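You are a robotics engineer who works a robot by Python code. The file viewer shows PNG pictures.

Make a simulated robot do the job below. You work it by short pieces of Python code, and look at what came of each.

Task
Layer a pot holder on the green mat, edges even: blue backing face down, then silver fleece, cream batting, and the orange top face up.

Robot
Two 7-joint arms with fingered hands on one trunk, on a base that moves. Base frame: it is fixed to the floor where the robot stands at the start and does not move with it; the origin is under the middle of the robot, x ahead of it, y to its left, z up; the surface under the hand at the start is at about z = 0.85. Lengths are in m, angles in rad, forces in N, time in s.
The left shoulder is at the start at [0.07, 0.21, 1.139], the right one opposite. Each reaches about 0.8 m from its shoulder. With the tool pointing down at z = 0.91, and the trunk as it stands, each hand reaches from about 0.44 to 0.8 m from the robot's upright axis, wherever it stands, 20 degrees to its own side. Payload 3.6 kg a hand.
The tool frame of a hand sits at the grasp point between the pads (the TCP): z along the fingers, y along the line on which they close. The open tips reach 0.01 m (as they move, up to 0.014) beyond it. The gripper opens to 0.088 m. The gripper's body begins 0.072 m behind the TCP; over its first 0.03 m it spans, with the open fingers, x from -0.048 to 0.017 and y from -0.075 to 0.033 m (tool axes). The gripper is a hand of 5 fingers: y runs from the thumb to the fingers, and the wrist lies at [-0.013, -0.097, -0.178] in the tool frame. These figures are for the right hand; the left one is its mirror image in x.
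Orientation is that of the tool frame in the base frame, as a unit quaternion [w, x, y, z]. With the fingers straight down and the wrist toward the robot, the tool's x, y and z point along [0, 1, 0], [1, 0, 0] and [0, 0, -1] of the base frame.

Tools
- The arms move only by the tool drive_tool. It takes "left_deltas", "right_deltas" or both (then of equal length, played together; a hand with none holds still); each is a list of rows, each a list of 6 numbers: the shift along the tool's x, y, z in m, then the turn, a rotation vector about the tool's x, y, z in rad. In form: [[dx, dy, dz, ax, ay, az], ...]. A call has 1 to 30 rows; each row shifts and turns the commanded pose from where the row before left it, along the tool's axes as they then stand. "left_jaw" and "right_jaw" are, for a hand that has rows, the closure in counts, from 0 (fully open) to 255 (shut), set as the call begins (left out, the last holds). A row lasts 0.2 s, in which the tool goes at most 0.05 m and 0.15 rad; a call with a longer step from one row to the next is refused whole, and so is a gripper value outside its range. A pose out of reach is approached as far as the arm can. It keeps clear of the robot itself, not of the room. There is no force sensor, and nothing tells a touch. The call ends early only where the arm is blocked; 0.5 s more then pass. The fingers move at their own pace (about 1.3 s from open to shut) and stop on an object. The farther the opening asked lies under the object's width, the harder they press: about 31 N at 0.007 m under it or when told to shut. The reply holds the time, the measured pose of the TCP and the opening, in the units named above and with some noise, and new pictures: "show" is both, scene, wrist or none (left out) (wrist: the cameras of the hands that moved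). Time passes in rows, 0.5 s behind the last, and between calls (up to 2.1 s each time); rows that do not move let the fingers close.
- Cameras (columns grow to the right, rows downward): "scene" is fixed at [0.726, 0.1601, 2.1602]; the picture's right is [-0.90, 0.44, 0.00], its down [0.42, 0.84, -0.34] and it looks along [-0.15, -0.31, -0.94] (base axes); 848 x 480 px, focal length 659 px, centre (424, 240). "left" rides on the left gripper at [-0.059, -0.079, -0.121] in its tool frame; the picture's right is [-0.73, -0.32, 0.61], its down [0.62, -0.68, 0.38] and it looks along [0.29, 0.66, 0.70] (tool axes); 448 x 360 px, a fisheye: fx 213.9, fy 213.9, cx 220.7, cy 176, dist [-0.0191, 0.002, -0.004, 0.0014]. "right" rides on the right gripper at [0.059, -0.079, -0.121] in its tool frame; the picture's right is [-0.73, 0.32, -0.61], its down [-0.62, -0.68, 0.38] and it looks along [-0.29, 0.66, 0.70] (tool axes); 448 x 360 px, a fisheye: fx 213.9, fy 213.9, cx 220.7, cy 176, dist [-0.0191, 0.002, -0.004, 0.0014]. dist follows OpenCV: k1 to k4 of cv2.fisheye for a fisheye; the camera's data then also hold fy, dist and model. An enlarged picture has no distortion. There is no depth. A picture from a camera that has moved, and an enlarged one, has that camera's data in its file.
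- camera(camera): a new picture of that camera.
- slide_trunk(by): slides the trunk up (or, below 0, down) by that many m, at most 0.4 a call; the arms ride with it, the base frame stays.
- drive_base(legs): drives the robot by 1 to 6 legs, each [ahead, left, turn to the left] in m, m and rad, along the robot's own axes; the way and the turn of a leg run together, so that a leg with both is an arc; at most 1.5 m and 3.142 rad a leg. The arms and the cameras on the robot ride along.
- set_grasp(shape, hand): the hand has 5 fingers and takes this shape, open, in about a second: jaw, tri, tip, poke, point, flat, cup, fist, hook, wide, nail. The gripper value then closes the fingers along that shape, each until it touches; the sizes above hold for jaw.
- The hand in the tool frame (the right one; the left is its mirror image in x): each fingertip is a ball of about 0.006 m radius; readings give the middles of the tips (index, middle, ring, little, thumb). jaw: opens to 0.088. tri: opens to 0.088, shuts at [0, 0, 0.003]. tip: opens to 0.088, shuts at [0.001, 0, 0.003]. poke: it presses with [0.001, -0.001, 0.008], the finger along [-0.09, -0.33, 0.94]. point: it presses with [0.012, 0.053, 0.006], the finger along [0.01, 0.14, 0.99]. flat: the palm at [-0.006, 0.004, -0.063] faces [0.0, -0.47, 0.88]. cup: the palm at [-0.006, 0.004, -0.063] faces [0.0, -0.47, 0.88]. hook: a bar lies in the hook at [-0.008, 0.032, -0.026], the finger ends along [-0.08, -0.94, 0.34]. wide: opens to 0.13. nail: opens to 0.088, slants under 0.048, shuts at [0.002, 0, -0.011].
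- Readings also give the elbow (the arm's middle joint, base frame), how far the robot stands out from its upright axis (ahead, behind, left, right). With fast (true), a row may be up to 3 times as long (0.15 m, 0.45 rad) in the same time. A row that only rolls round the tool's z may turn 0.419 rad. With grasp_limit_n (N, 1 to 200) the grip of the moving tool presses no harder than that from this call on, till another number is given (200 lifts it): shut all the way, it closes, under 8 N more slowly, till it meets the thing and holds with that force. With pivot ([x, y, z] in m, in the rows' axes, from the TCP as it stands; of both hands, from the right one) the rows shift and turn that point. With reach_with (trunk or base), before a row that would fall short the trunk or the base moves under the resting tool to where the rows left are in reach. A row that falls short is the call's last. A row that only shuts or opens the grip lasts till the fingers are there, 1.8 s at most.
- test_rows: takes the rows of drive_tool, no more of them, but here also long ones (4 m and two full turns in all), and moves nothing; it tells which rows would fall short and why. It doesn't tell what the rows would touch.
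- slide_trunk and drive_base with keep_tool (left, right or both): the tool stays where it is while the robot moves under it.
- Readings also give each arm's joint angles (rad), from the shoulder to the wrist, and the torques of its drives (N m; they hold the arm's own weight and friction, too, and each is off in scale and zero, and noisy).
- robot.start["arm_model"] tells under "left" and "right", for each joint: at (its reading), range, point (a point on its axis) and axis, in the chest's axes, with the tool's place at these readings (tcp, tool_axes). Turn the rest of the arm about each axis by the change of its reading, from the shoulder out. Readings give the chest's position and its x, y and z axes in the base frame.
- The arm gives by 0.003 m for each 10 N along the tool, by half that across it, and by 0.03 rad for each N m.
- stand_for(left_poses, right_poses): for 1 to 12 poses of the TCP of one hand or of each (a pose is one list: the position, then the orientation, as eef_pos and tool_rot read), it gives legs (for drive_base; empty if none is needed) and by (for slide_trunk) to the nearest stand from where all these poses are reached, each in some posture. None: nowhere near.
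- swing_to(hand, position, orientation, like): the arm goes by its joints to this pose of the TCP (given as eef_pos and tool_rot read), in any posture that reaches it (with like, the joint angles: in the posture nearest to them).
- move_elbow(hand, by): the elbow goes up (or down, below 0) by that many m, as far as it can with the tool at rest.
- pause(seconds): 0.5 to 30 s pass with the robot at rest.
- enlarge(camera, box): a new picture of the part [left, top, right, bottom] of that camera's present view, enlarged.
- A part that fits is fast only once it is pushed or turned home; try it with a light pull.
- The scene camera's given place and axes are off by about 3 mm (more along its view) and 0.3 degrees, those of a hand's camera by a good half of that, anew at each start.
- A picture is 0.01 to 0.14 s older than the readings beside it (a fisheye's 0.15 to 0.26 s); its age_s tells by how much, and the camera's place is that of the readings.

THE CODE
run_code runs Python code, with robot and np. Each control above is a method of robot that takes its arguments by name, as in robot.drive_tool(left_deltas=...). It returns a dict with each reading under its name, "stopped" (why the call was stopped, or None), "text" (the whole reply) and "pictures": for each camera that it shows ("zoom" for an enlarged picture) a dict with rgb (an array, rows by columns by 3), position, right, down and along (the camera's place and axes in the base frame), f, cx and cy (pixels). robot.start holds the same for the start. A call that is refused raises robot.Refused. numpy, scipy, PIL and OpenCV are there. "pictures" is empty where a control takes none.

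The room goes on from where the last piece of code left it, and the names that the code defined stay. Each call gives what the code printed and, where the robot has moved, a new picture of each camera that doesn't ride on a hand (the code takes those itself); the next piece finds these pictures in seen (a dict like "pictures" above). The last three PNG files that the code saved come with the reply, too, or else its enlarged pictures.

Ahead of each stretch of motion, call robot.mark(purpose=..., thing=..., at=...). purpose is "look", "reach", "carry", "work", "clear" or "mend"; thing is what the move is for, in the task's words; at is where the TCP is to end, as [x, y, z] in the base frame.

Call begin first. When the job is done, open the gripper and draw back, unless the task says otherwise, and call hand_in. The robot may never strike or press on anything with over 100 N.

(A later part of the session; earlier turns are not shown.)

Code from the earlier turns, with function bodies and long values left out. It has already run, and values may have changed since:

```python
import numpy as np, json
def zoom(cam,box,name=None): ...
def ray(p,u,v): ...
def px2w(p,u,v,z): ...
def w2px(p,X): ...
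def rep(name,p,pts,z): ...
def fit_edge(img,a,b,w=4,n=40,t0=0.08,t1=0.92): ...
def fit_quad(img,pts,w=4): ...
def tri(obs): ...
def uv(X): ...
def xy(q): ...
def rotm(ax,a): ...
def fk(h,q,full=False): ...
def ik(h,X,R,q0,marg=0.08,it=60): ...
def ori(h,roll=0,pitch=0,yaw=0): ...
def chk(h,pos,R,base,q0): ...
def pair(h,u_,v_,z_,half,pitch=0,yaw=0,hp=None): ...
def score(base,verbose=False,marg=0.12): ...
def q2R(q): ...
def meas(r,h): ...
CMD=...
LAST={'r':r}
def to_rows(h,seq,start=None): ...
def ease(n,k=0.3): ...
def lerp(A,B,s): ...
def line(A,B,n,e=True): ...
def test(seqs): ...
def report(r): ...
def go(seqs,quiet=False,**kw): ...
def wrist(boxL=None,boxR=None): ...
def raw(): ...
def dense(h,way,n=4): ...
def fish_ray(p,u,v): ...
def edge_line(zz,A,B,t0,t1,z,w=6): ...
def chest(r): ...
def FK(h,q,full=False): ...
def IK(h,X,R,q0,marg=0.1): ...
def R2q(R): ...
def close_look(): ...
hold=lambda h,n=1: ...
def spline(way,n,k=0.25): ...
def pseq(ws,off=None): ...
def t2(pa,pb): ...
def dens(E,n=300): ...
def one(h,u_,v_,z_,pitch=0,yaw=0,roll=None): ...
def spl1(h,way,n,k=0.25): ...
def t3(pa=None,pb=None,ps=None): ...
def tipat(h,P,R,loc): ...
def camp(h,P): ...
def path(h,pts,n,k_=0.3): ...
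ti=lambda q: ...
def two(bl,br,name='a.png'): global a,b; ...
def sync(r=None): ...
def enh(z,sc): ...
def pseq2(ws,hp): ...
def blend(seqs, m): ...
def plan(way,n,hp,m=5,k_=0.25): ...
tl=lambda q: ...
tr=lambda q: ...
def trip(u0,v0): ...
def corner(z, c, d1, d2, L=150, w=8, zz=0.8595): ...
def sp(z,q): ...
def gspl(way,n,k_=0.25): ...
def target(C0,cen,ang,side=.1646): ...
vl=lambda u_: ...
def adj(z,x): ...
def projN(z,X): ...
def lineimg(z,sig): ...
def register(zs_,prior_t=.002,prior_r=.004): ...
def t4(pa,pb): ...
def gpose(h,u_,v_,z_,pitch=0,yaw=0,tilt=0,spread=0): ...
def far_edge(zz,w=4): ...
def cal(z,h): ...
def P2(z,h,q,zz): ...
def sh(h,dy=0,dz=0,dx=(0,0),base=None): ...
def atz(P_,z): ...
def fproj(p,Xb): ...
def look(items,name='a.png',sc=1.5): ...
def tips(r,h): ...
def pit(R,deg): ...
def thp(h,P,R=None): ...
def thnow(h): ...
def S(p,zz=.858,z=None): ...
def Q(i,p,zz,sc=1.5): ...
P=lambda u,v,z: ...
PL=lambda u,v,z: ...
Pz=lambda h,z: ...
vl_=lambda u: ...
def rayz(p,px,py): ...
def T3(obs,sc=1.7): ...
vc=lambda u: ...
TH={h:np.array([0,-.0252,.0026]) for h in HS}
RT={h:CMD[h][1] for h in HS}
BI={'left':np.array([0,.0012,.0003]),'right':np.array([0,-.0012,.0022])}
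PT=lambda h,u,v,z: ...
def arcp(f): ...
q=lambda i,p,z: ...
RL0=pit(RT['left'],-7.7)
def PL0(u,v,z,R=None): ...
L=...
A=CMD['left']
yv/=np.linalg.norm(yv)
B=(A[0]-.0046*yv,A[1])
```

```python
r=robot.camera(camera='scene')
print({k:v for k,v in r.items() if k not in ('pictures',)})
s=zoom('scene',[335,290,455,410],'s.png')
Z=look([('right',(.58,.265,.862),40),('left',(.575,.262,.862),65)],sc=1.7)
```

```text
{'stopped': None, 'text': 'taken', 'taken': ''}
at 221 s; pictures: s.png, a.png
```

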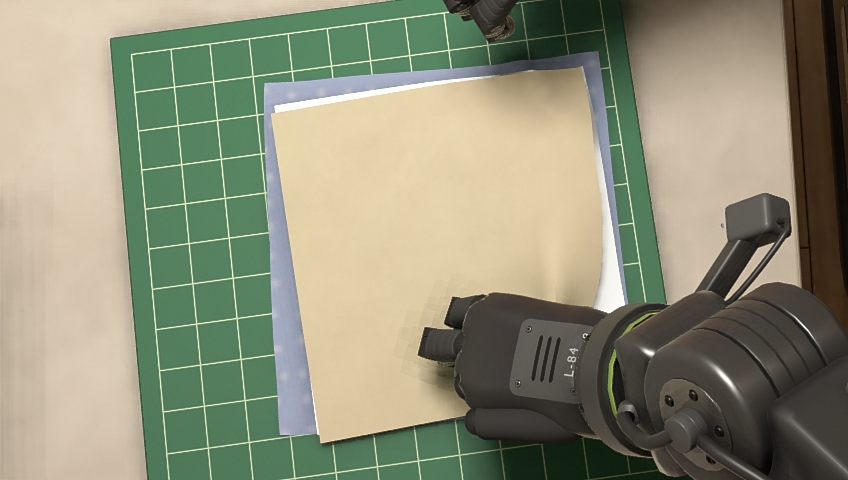

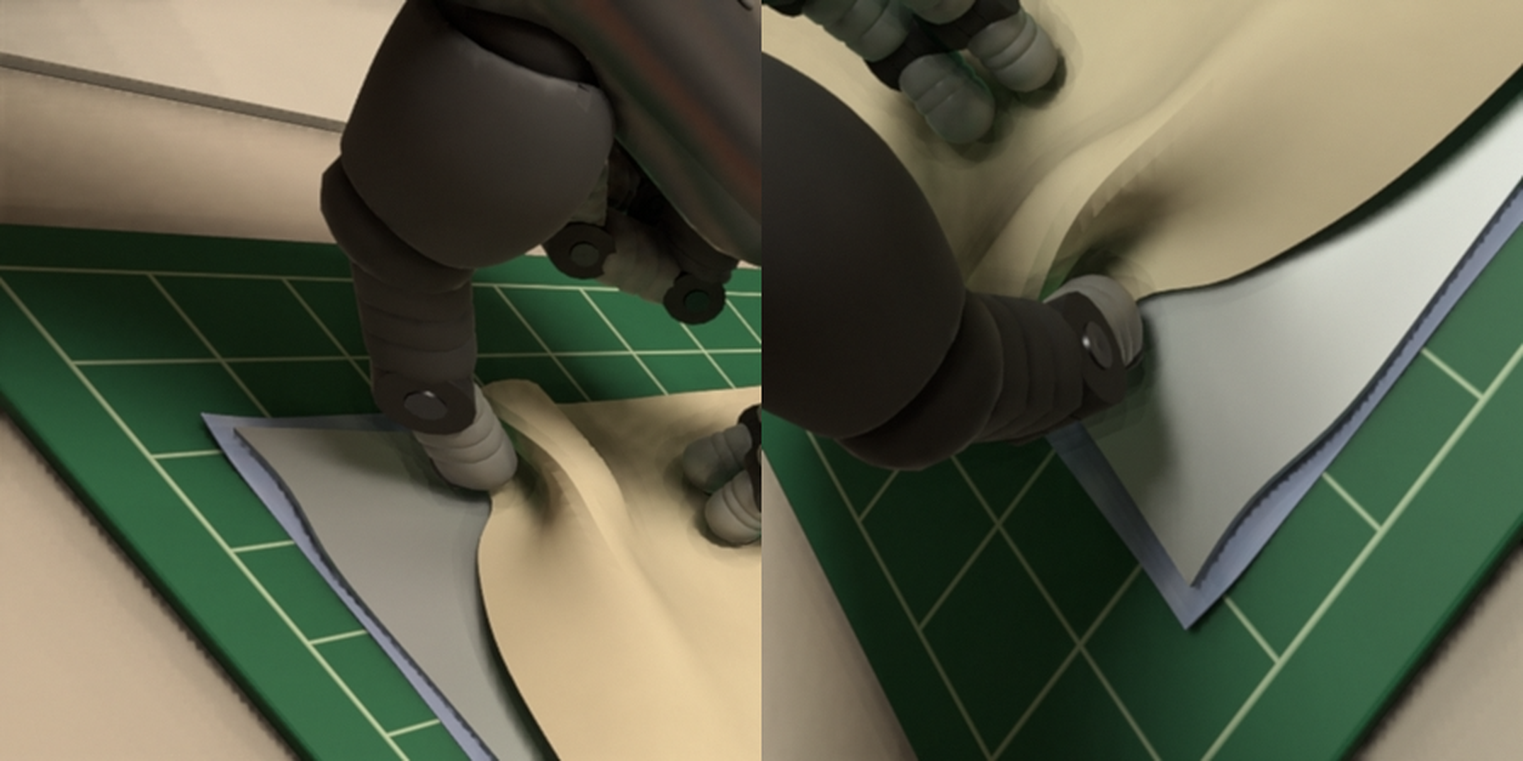

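```python
print('cFR',S((272,113),.8605),'cFL',S((320,443),.8605),'sFR',S((275,106),.858),'sFL',S((316,433),.858))
A=CMD['left']
L=[(A[0]+[0,0,.008],A[1]),(A[0]+[0,0,.020],A[1]),(A[0]+[.002,0,.029],pit(A[1],1)),(A[0]+[.010,-.004,.034],pit(A[1],2.5))]
robot.mark(purpose='mend',thing='cream batting',at=list(map(float,xy(np.array([.68,.225,.873])))))
go({'left':L},left_jaw=160)
s=zoom('scene',[335,290,455,410],'s.png')
Z=look([('right',(.58,.265,.862),32),('left',(.575,.262,.862),55)],sc=1.7)
```

```text
cFR [0.7212 0.1292 0.8605] cFL [0.6998 0.2923 0.8605] sFR [0.7199 0.125  0.858 ] sFL [0.7018 0.2872 0.858 ]
left pos [0.6044 0.2534 0.9017] err mm [-0.9  0.2  0.5] rot err [0.12 0.21 0.09] open 0.0335
    index [0.6236 0.2411 0.8995] thumb [0.582  0.2591 0.898 ] loc [-0.0072  0.0214  0.0033] [ 0.0003 -0.0233  0.0027]
    q [1.799, 1.323, -2.047, 2.152, 0.981, -0.777, 0.855] tq [10.67, -1.92, 7.35, -0.46, -0.05, 0.51, 0.07] el [0.29 0.48 1.15]
right pos [0.5846 0.0907 0.9221] err mm [ 0.8 -0.7  0.1] rot err [ 0.37 -0.22  0.01] open 0.0373
    index [0.6038 0.108  0.9225] thumb [0.5613 0.0813 0.9175] loc [0.0082 0.0244 0.0023] [ 0.0005 -0.0254  0.002 ]
    q [1.597, 0.194, -1.749, 1.915, 0.775, -1.244, 1.52] tq [16.38, -0.33, 6.89, -0.02, -0.5, -0.05, 0.05] el [ 0.5  -0.26  1.14]
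stopped None chest [ 0.1251 -0.016   1.1392] t 222.7
at 223 s; pictures: scene, s.png, a.png
```

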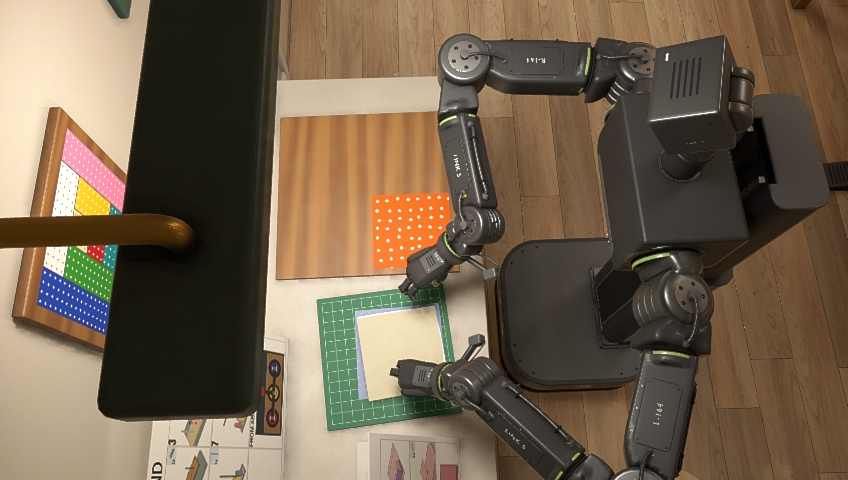

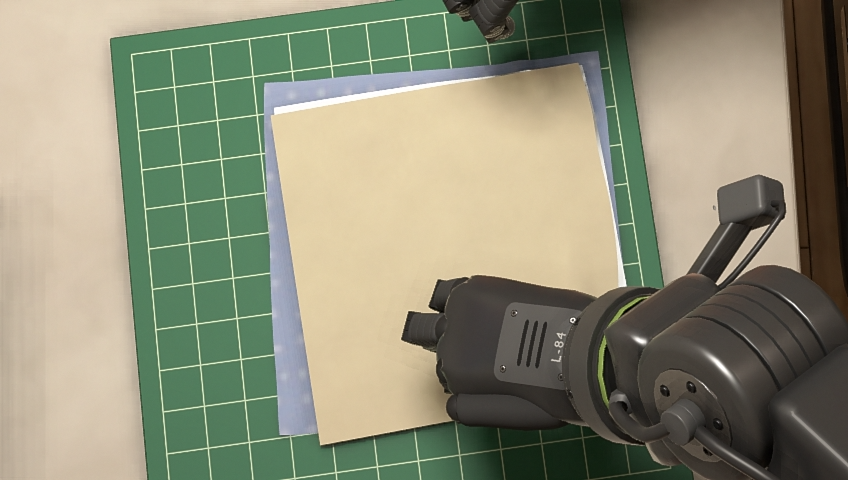

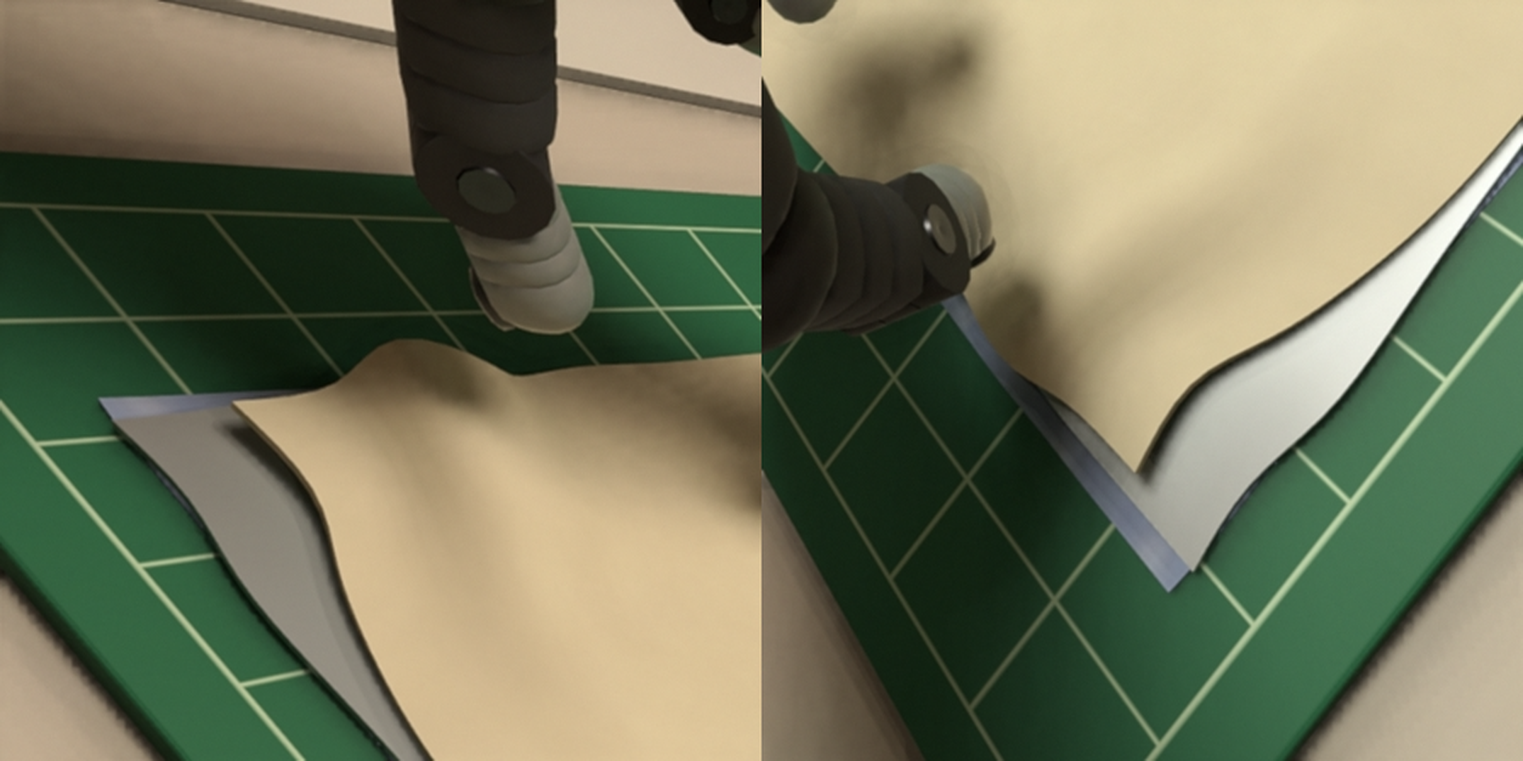

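```python
print('cFR',S((272,115),.8605),'cFL',S((320,445),.8605),'sFR',S((274,107),.858),'cNR',S((579,63),.861),'sNR',S((583,66),.858))
print('cNL',T3([(0,(232,402)),(1,(1138,474))]))
print('sNL',T3([(0,(111,418)),(1,(1192,571))]))
print('crest',T3([(0,(410,339)),(1,(1005,365))]),q(0,(410,339),.872),'far foot',q(0,(515,375),.861))
print(CMD['right'][0],RT['right'],TH['right'],BI)
```

```text
cFR [0.7212 0.1302 0.8605] cFL [0.6998 0.2933 0.8605] sFR [0.7204 0.1255 0.858 ] cNR [0.5658 0.1104 0.861 ] sNR [0.5638 0.1113 0.858 ]
cNL (array([0.5537, 0.2705, 0.8649]), [0.1, 0.1])
sNL (array([0.5431, 0.2748, 0.8574]), [0.1, 0.1])
crest (array([0.5744, 0.2742, 0.8732]), [1.5, 1.5]) [0.5767 0.2755 0.872 ] far foot [0.5949 0.2799 0.861 ]
[0.5838 0.0915 0.922 ] [[-0.3981  0.9141  0.0769]
 [ 0.917   0.394   0.0627]
 [ 0.027   0.0955 -0.9951]] [ 0.     -0.0252  0.0026] {'left': array([-0.0006,  0.0003,  0.0003]), 'right': array([ 0.    , -0.0012,  0.0022])}
at 223 s; pictures: none, as the robot has not moved
```

```python
TH['left']=np.array([0.0002,-.0230,.0028]); RT['left']=pit(RL0,8)
A=CMD['left']; B=PT('left',.5735,.2605,.887)
L=line(A,B,5)+[PT('left',.5735,.2605,.881),PT('left',.5730,.2605,.876),PT('left',.5715,.2605,.8715),PT('left',.5705,.2605,.868),PT('left',.570,.2605,.8658),PT('left',.570,.2605,.8652)]
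A=CMD['right']; B=PT('right',.5745,.1225,.880)
Rr=line(A,B,7)+[PT('right',.5745,.1225,z) for z in (.873,.869,.867,.8664)]
L+=line(L[-1],PT('left',.578,.260,.8652),6); Rr+=[Rr[-1]]*6
robot.mark(purpose='mend',thing='cream batting',at=list(map(float,xy(L[-1][0]))))
go({'left':L,'right':Rr})
s=zoom('scene',[335,290,455,410],'s.png')
Z=look([('right',(.575,.262,.862),44),('left',(.575,.258,.862),55),('left',(.585,.125,.862),45),('right',(.585,.125,.862),55)])
```

```text
left pos [0.5995 0.2544 0.8714] err mm [-0.8  0.2  0.5] rot err [-0.06  0.2   0.06] open 0.0332
    index [0.6187 0.2422 0.8713] thumb [0.5775 0.2601 0.8655] loc [-0.0072  0.0214  0.0033] [ 0.0003 -0.0233  0.0027]
    q [1.667, 1.361, -2.056, 2.178, 0.675, -0.66, 1.038] tq [8.96, -1.29, 6.25, -0.57, -0.31, 0.4, 0.15] el [0.28 0.49 1.13]
right pos [0.5976 0.1322 0.8713] err mm [ 0.3 -1.3  2.1] rot err [ 0.48 -0.26  0.01] open 0.0376
    index [0.6168 0.1494 0.8718] thumb [0.5744 0.1228 0.8667] loc [0.0082 0.0244 0.0023] [ 0.0005 -0.0254  0.002 ]
    q [1.487, 0.045, -1.81, 1.695, 0.684, -1.169, 1.525] tq [16.29, 0.18, 6.31, 0.26, -0.52, -0.06, 0.06] el [ 0.5  -0.21  1.11]
stopped None chest [ 0.1243 -0.0151  1.1412] t 226.5
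at 227 s; pictures: scene, s.png, a.png
```

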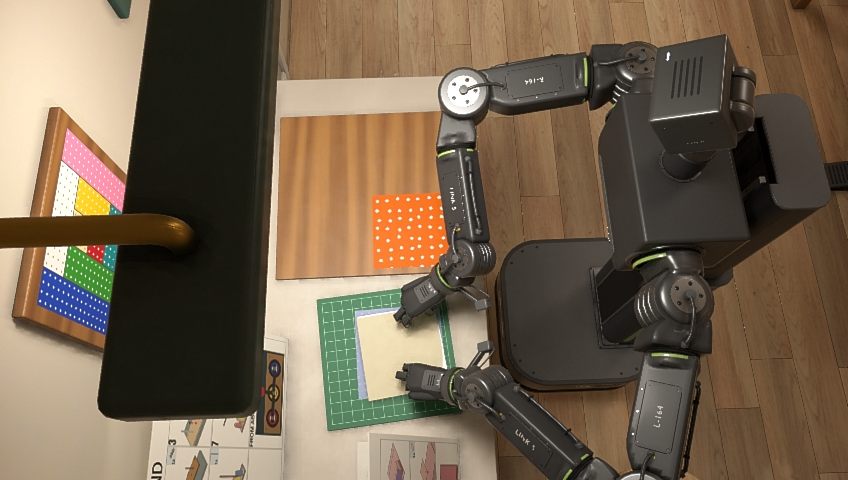

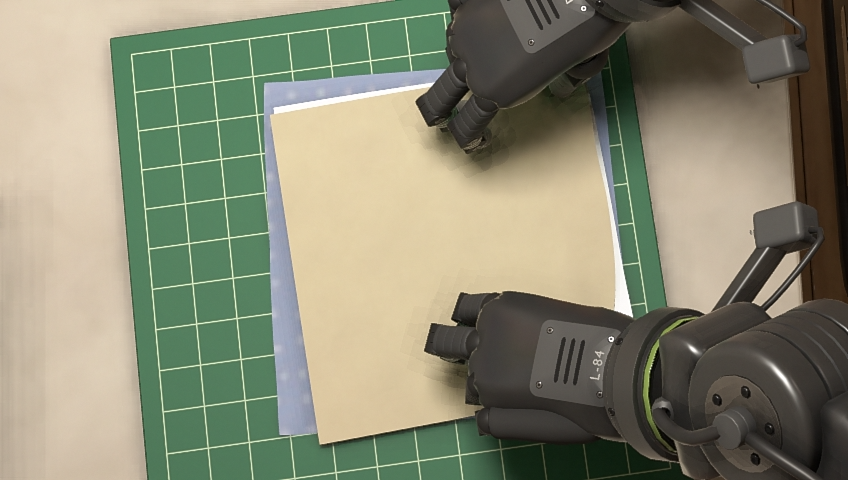

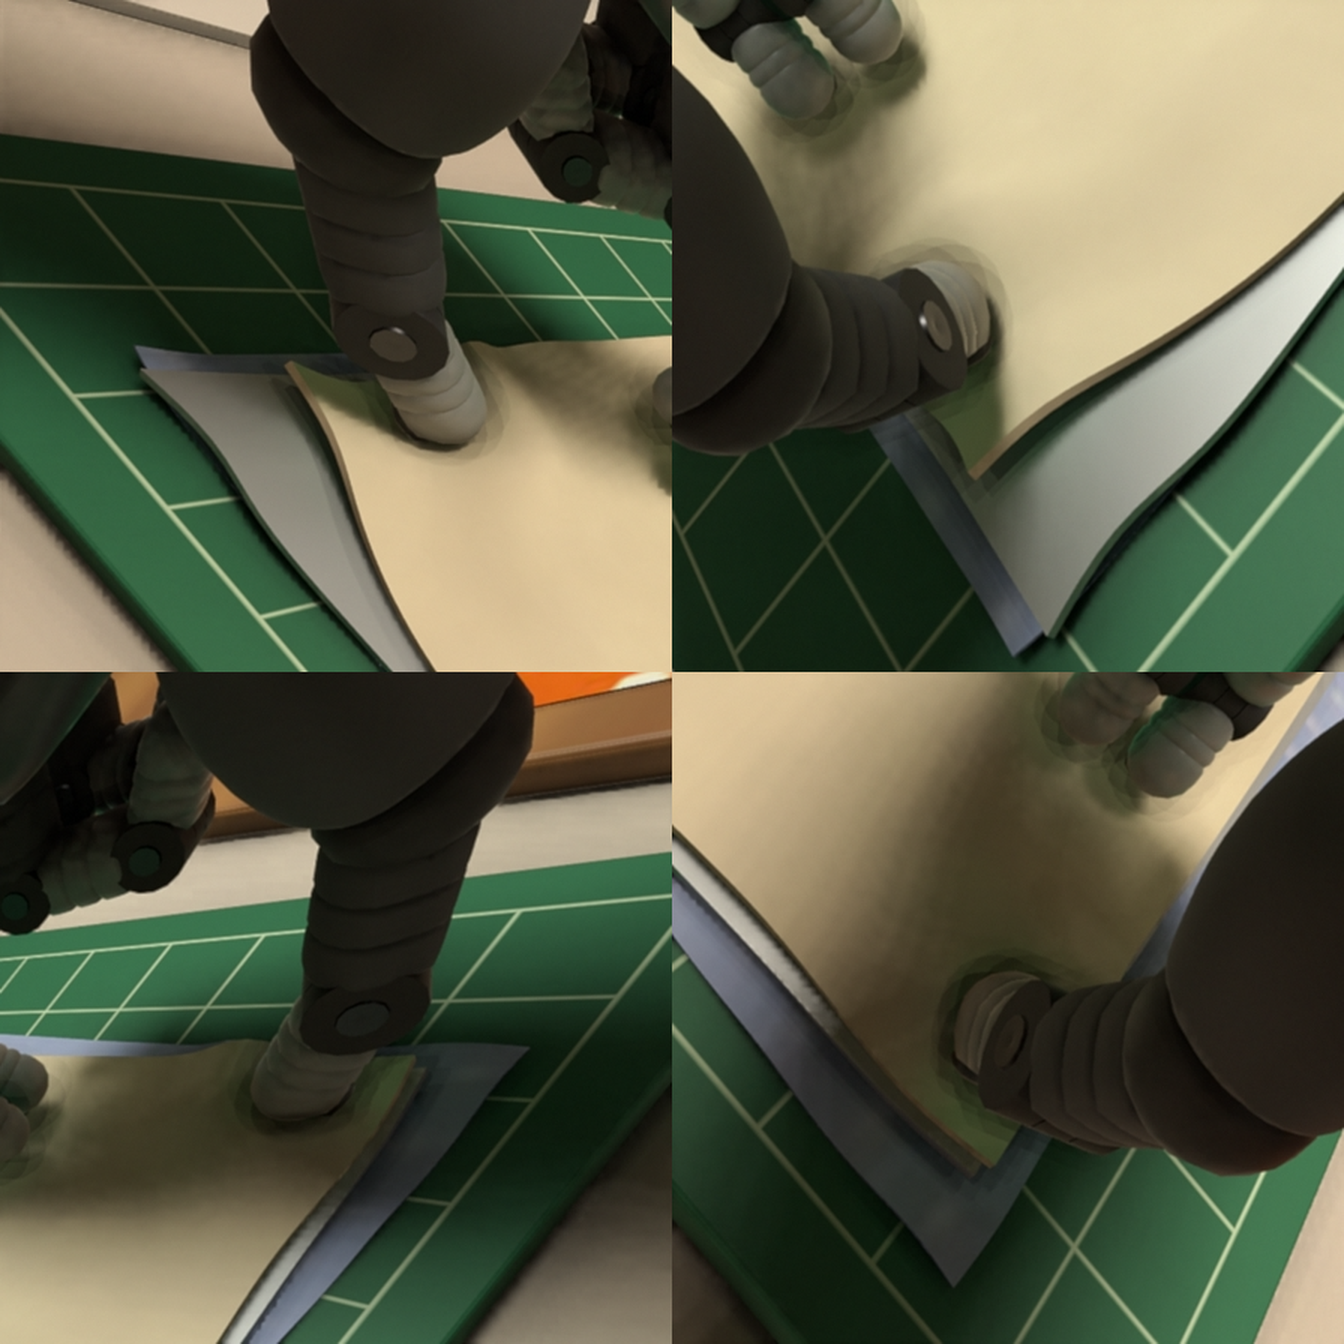

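```python
A=CMD['left']; M=(A[0]+[0,0,-.0014],A[1]); B=(M[0]+[.008,-.0003,0],A[1])
go({'left':[M]+line(M,B,6)})
s=zoom('scene',[335,290,455,410],'s.png')
Z=look([('right',(.575,.262,.862),44),('left',(.575,.258,.862),55)],sc=1.7)
```

```text
left pos [0.6062 0.255  0.872 ] err mm [-2.1  1.1  2.5] rot err [ 0.1   0.38 -0.09] open 0.0316
    index [0.6255 0.2427 0.8718] thumb [0.584  0.261  0.8648] loc [-0.0072  0.0214  0.0033] [ 0.0006 -0.0238  0.004 ]
    q [1.667, 1.339, -2.051, 2.15, 0.695, -0.653, 1.03] tq [9.58, -0.94, 5.13, -0.81, -0.28, 0.19, 0.03] el [0.29 0.49 1.14]
right pos [0.5974 0.132  0.8714] err mm [ 0.  -1.5  2.2] rot err [ 0.37 -0.22 -0.07] open 0.0374
    index [0.6166 0.1492 0.8718] thumb [0.5741 0.1226 0.8668] loc [0.0082 0.0244 0.0023] [ 0.0005 -0.0254  0.002 ]
    q [1.487, 0.045, -1.81, 1.693, 0.682, -1.169, 1.525] tq [15.96, -0.08, 6.43, 0.21, -0.49, -0.03, 0.03] el [ 0.5  -0.21  1.11]
stopped None chest [ 0.1228 -0.0173  1.1411] t 228.5
at 228 s; pictures: scene, s.png, a.png
```

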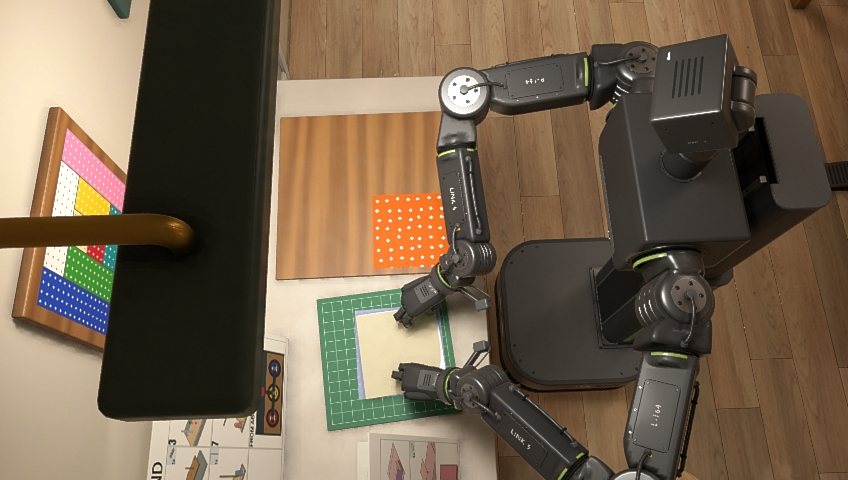

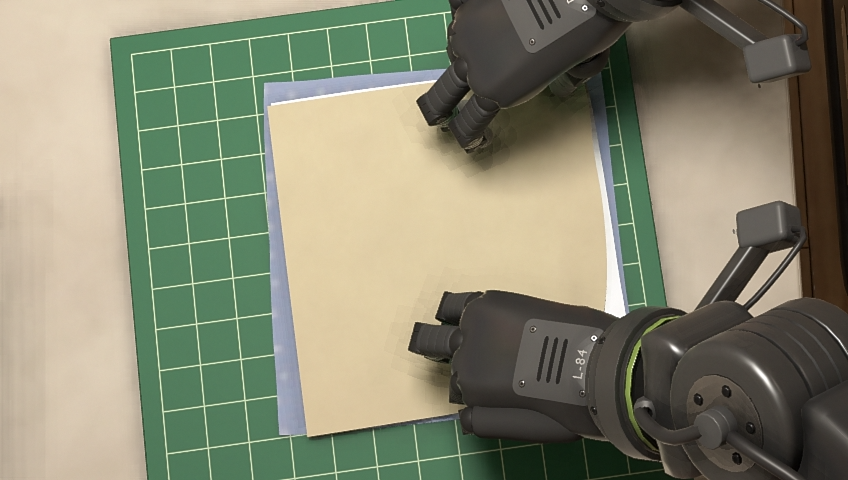

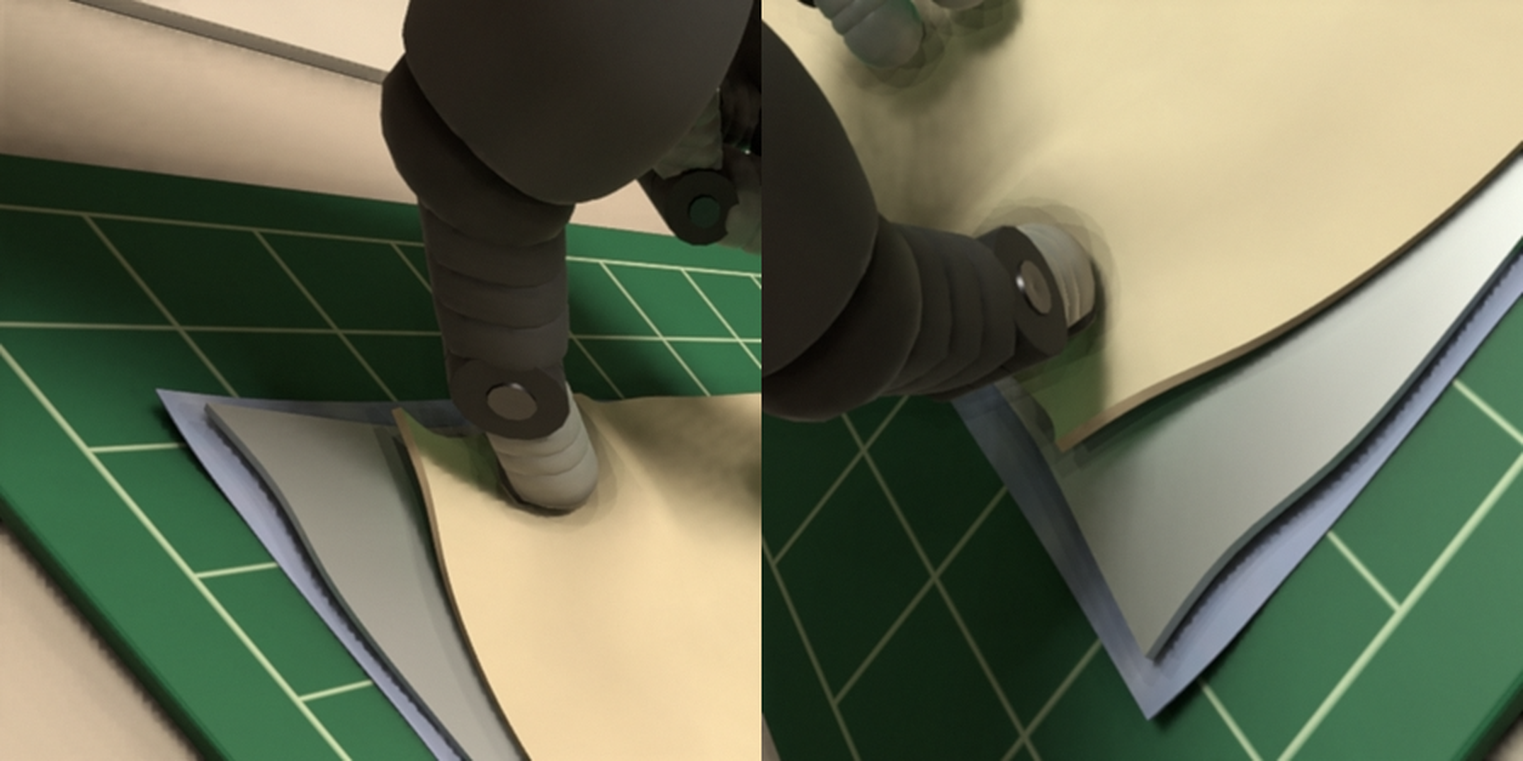

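```python
print('cFR',S((268,106),.8605),'cFL',S((307,436),.8605),'sFR',S((273,101),.858))
print('cNL',T3([(0,(395,410)),(1,(1058,443))]))
print('sNL',T3([(0,(208,405)),(1,(1150,655))]),'bNL',T3([(0,(157,389)),(1,(1149,720))]))
s2=zoom('scene',[365,375,425,415],'s2.png')
```

```text
cFR [0.7232 0.1255 0.8605] cFL [0.706  0.2888 0.8605] sFR [0.7209 0.1224 0.858 ]
cNL (array([0.5665, 0.2701, 0.8652]), [0.4, 0.4])
sNL (array([0.5473, 0.2758, 0.8592]), [0.1, 0.1]) bNL (array([0.5439, 0.2803, 0.8573]), [0.1, 0.1])
at 228 s; pictures: s2.png
```

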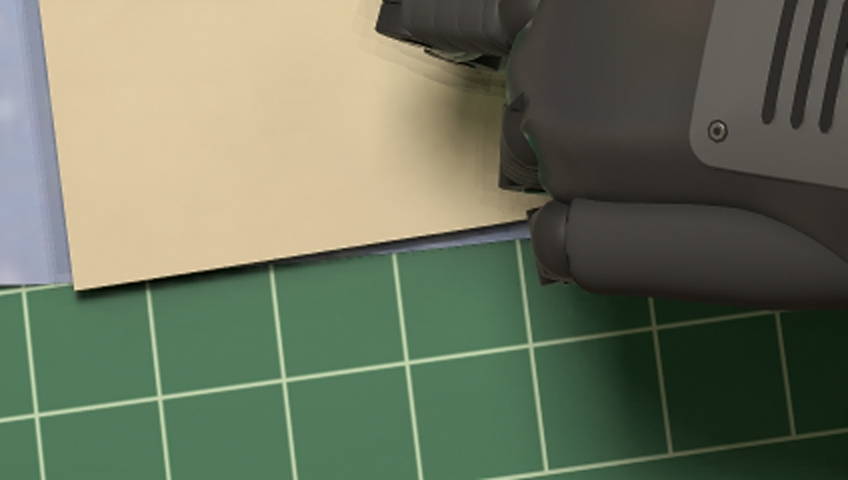

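```python
A=CMD['left']; B=(A[0]+[-.0105,.0022,.0003],A[1])
go({'left':line(A,B,6)})
s=zoom('scene',[335,290,455,410],'s.png')
Z=look([('right',(.575,.262,.862),44),('left',(.575,.258,.862),55)],sc=1.7)
```

```text
left pos [0.5968 0.2563 0.8713] err mm [-1.   0.2  1.5] rot err [-0.05  0.2  -0.1 ] open 0.0309
    index [0.616  0.244  0.8712] thumb [0.5768 0.261  0.8667] loc [-0.0072  0.0214  0.0033] [-0.0002 -0.021   0.0017]
    q [1.658, 1.372, -2.051, 2.182, 0.674, -0.656, 1.031] tq [6.69, 0.77, 4.69, 0.16, 0.1, 0.03, 0.06] el [0.28 0.49 1.13]
right pos [0.5978 0.1319 0.8716] err mm [ 0.5 -1.5  2.4] rot err [ 0.33 -0.33  0.01] open 0.0359
    index [0.617  0.1492 0.8721] thumb [0.5754 0.1225 0.8665] loc [0.0082 0.0244 0.0023] [ 0.0001 -0.0247  0.0026]
    q [1.489, 0.045, -1.81, 1.695, 0.684, -1.171, 1.525] tq [15.7, -0.92, 5.99, 0.18, -0.37, -0.1, -0.02] el [ 0.5  -0.21  1.11]
stopped None chest [ 0.1238 -0.0168  1.1411] t 230.2
at 230 s; pictures: scene, s.png, a.png
```

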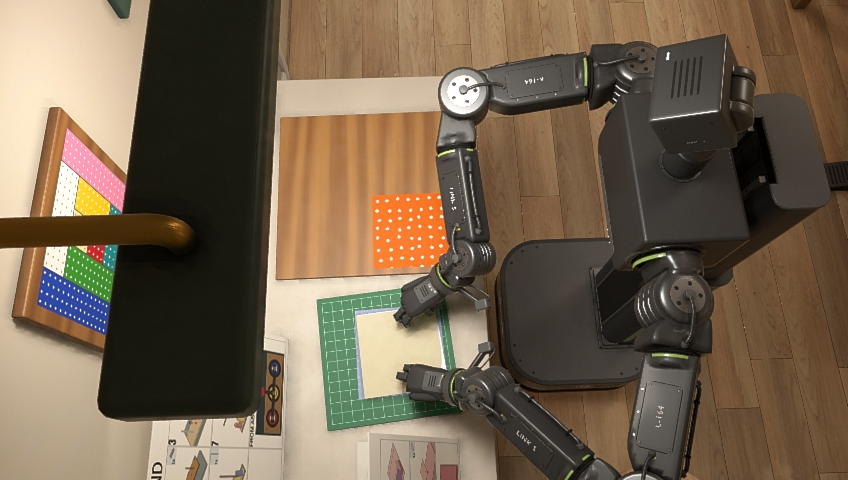

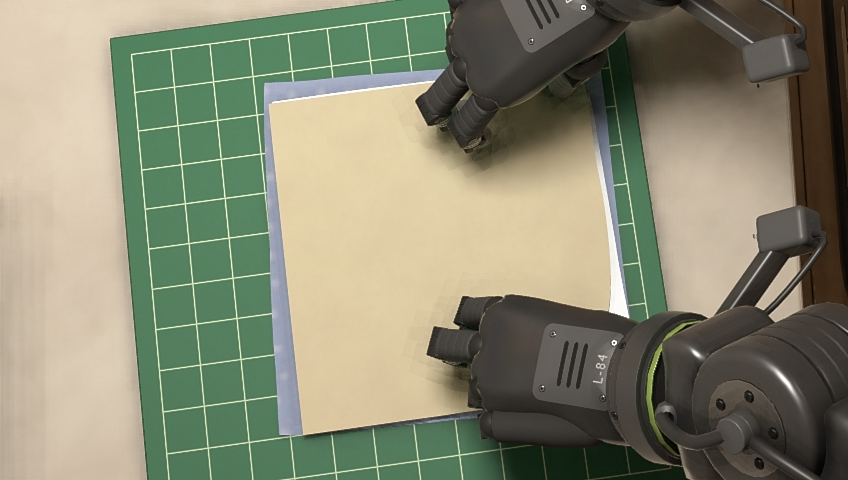

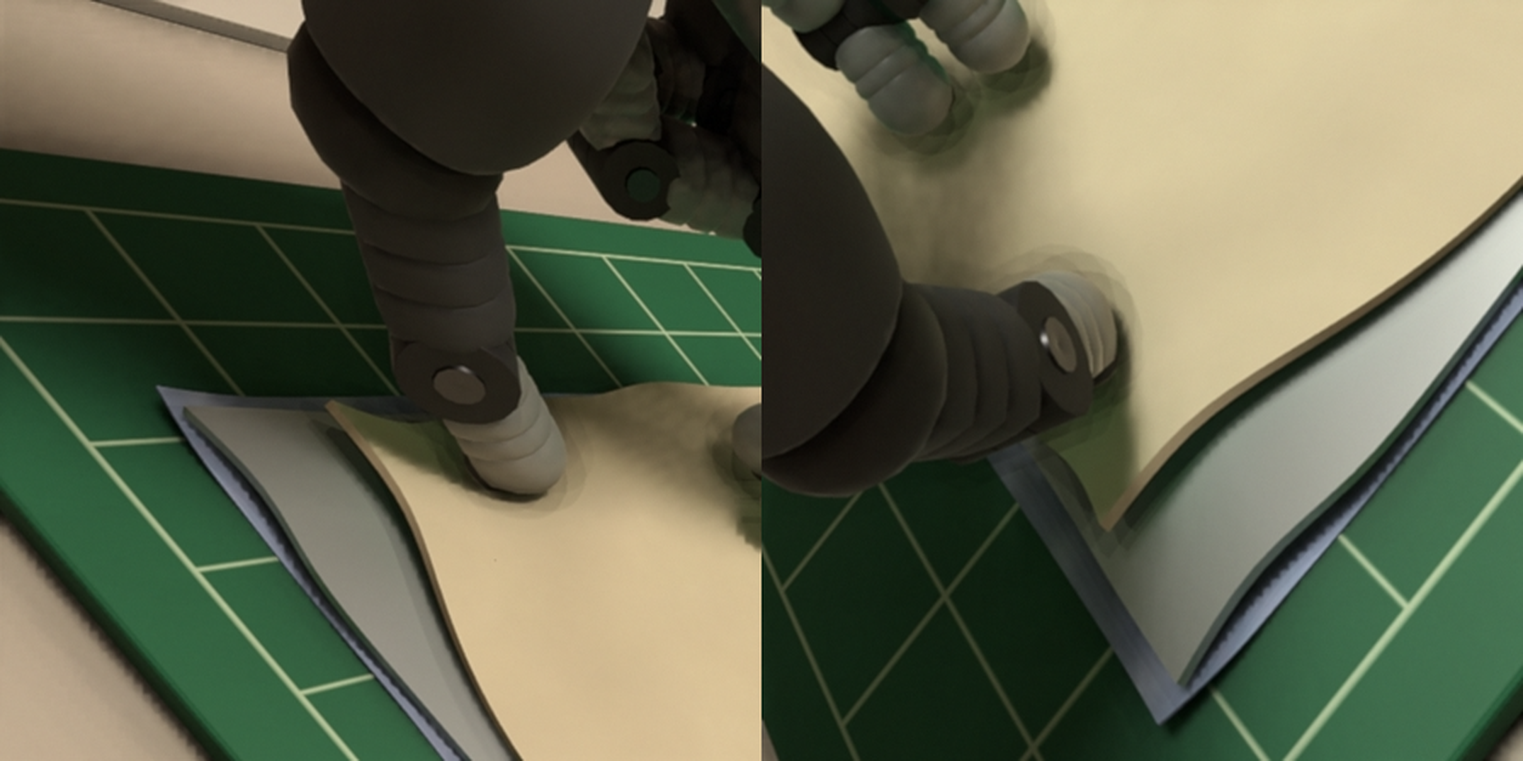

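```python
print('cFR',S((269,104),.8605),'cFL',S((303,434),.8605),'sFR',S((273,100),.858))
print('cNL',T3([(0,(328,403)),(1,(1105,526))]),'sNL',T3([(0,(186,408)),(1,(1180,684))]))
A=CMD['right']; M=(A[0]+[0,0,-.0008],A[1]); B=(M[0]+[-.0068,-.0008,0],A[1])
go({'right':[M]+line(M,B,6)})
s=zoom('scene',[335,290,455,410],'s.png')
Z=look([('right',(.575,.262,.862),44),('left',(.575,.258,.862),55),('left',(.585,.125,.862),45),('right',(.585,.125,.862),55)])
```

```text
cFR [0.7227 0.1245 0.8605] cFL [0.7079 0.2877 0.8605] sFR [0.7209 0.1219 0.858 ]
cNL (array([0.5576, 0.2705, 0.8645]), [0.2, 0.2]) sNL (array([0.5439, 0.2747, 0.8588]), [0.3, 0.3])
left pos [0.5965 0.2561 0.8718] err mm [-1.3 -0.   2. ] rot err [-0.06  0.36 -0.1 ] open 0.0327
    index [0.6157 0.2438 0.8717] thumb [0.5743 0.2615 0.8658] loc [-0.0072  0.0214  0.0033] [ 0.     -0.0234  0.0028]
    q [1.66, 1.372, -2.049, 2.183, 0.677, -0.658, 1.03] tq [6.36, -0.39, 3.7, -0.23, 0.06, 0.1, 0.09] el [0.28 0.49 1.13]
right pos [0.5911 0.1308 0.8722] err mm [ 0.6 -1.8  3.8] rot err [ 0.33 -0.33  0.01] open 0.0356
    index [0.6103 0.1481 0.8727] thumb [0.5696 0.1215 0.8663] loc [0.0082 0.0244 0.0023] [-0.0002 -0.0239  0.0035]
    q [1.485, 0.049, -1.81, 1.719, 0.674, -1.187, 1.539] tq [15.04, -1.15, 5.29, 0.49, 0.03, -0.04, -0.06] el [ 0.5  -0.22  1.11]
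stopped None chest [ 0.1238 -0.0169  1.1411] t 232.2
at 232 s; pictures: scene, s.png, a.png
```

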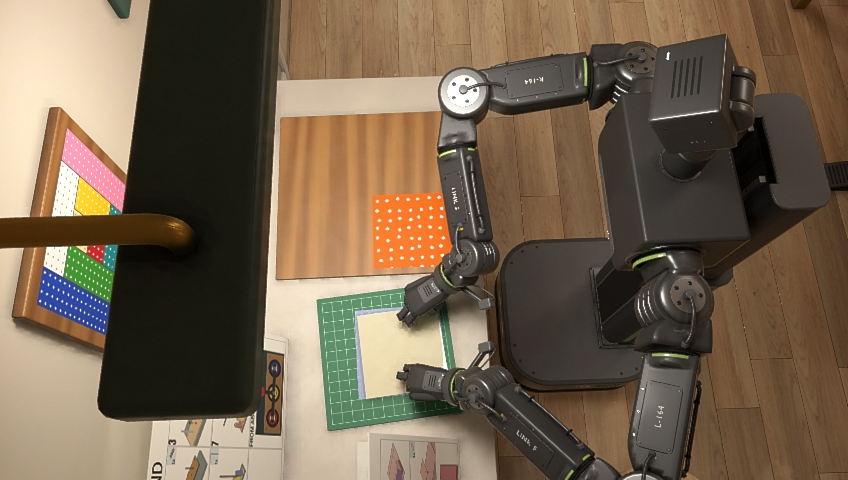

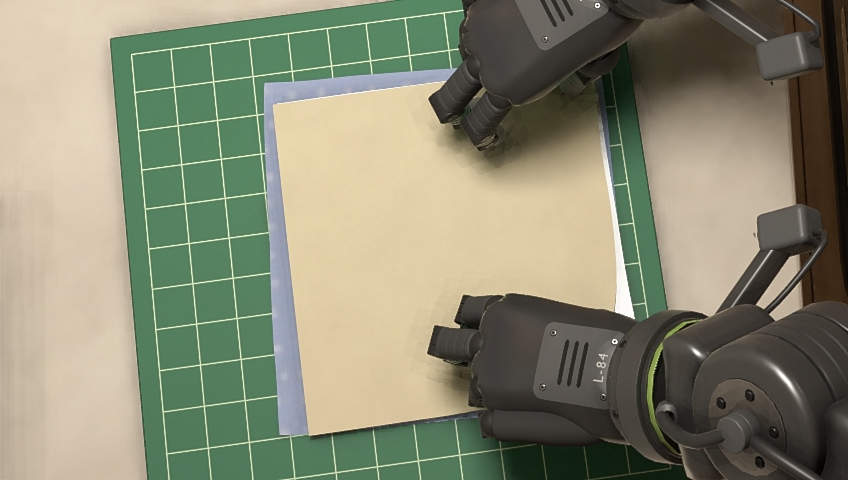

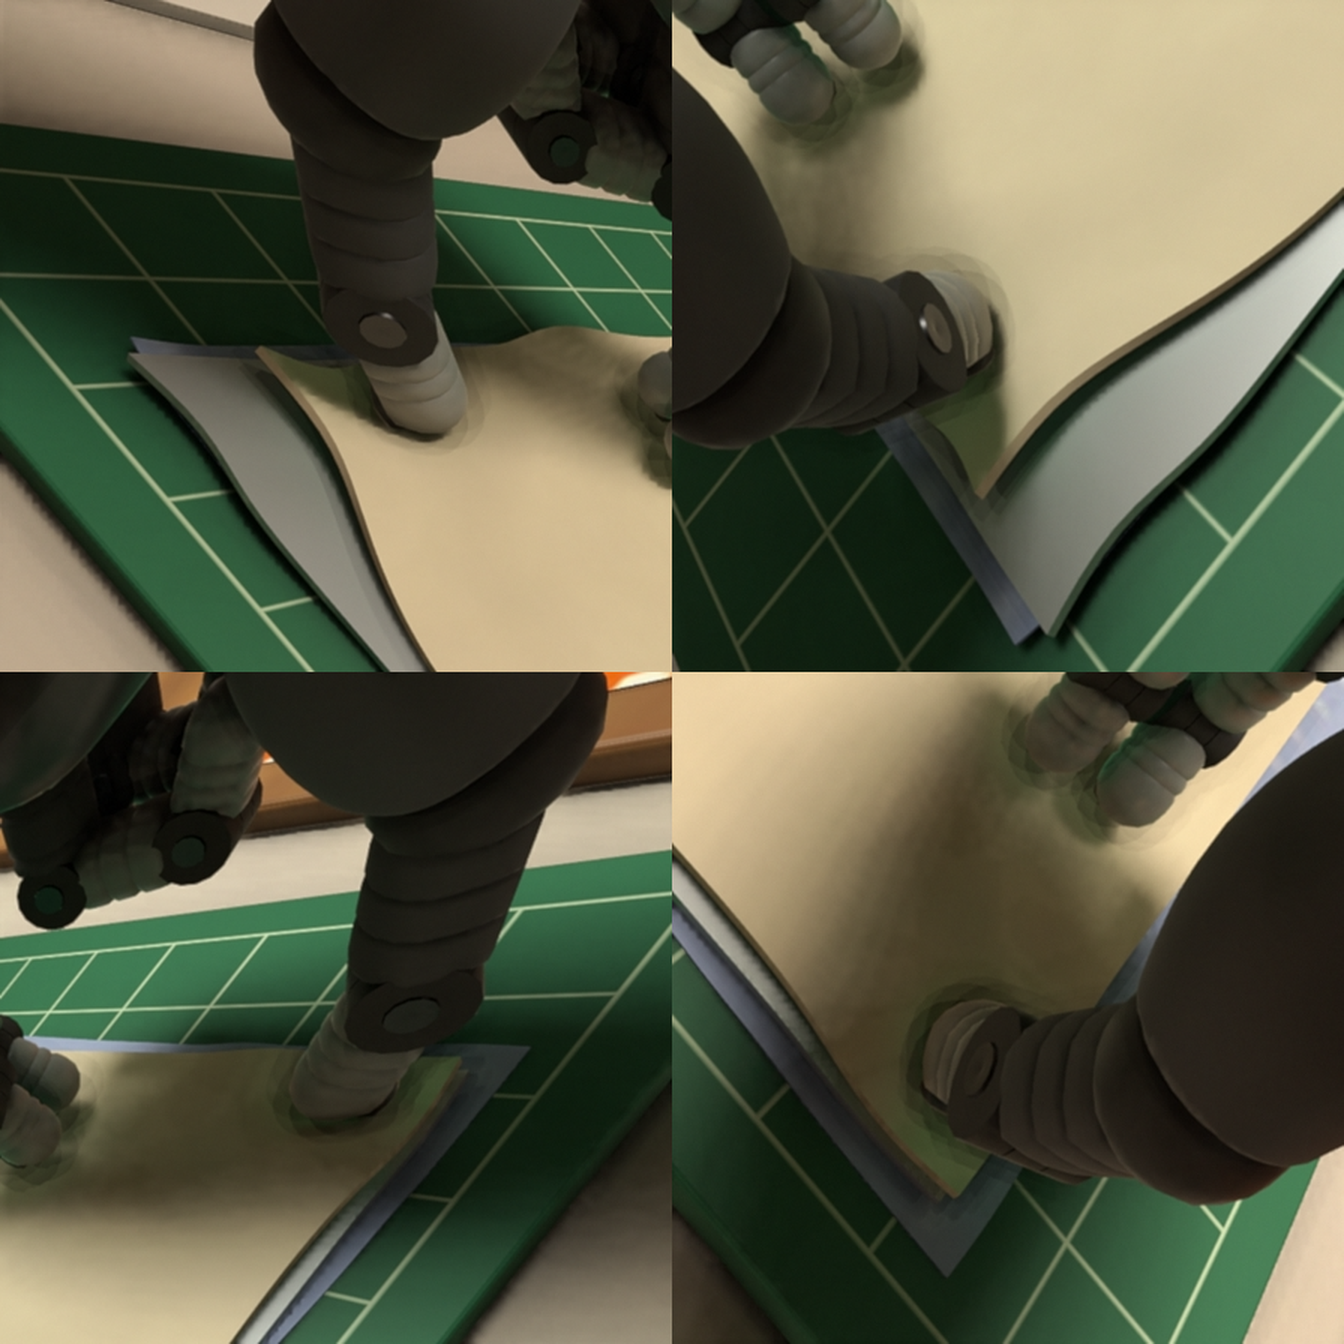

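```python
print('cFR',S((273,104),.8605),'cFL',S((309,435),.8605))
robot.mark(purpose='work',thing='cream batting',at=list(map(float,xy(CMD['left'][0]))))
robot.pause(seconds=20)
s=zoom('scene',[335,290,455,410],'s0.png')
p=thnow('left')+BI['left']
L=[PT('left',p[0],p[1],.8665),PT('left',p[0]+.0005,p[1],.869),PT('left',p[0]+.0015,p[1],.874),PT('left',p[0]+.003,p[1],.882),PT('left',p[0]+.010,p[1]-.001,.892),PT('left',.612,.255,.897),PT('left',.645,.249,.894),PT('left',.666,.2455,.886),PT('left',.670,.245,.877)]
robot.mark(purpose='mend',thing='cream batting',at=list(map(float,xy(L[-1][0]))))
go({'left':L})
s=zoom('scene',[335,290,455,410],'s.png')
Z=look([('right',(.575,.262,.862),44),('left',(.565,.255,.862),62)],sc=1.7)
```

```text
cFR [0.7207 0.1246 0.8605] cFL [0.705  0.2883 0.8605]
left pos [0.6915 0.2396 0.8829] err mm [-0.8  0.4  0.2] rot err [-0.06  0.36 -0.1 ] open 0.0326
    index [0.7107 0.2273 0.8828] thumb [0.6695 0.245  0.8764] loc [-0.0072  0.0214  0.0033] [ 0.     -0.0234  0.0034]
    q [1.745, 1.077, -2.096, 1.852, 0.887, -0.567, 0.977] tq [14.76, -0.55, 7.64, -0.84, -0.2, 0.4, 0.13] el [0.36 0.45 1.15]
right pos [0.5907 0.1309 0.872 ] err mm [ 0.2 -1.8  3.6] rot err [ 0.27 -0.18  0.01] open 0.0369
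    index [0.61   0.1482 0.8724] thumb [0.5684 0.1216 0.8676] loc [0.0082 0.0244 0.0023] [ 0.0002 -0.0245  0.002 ]
    q [1.494, 0.047, -1.817, 1.723, 0.682, -1.183, 1.546] tq [14.9, 0.18, 5.57, 0.07, -0.49, -0.04, 0.03] el [ 0.5  -0.21  1.11]
stopped None chest [ 0.1244 -0.0172  1.1398] t 254.6
at 255 s; pictures: scene, s0.png, s.png, a.png
```

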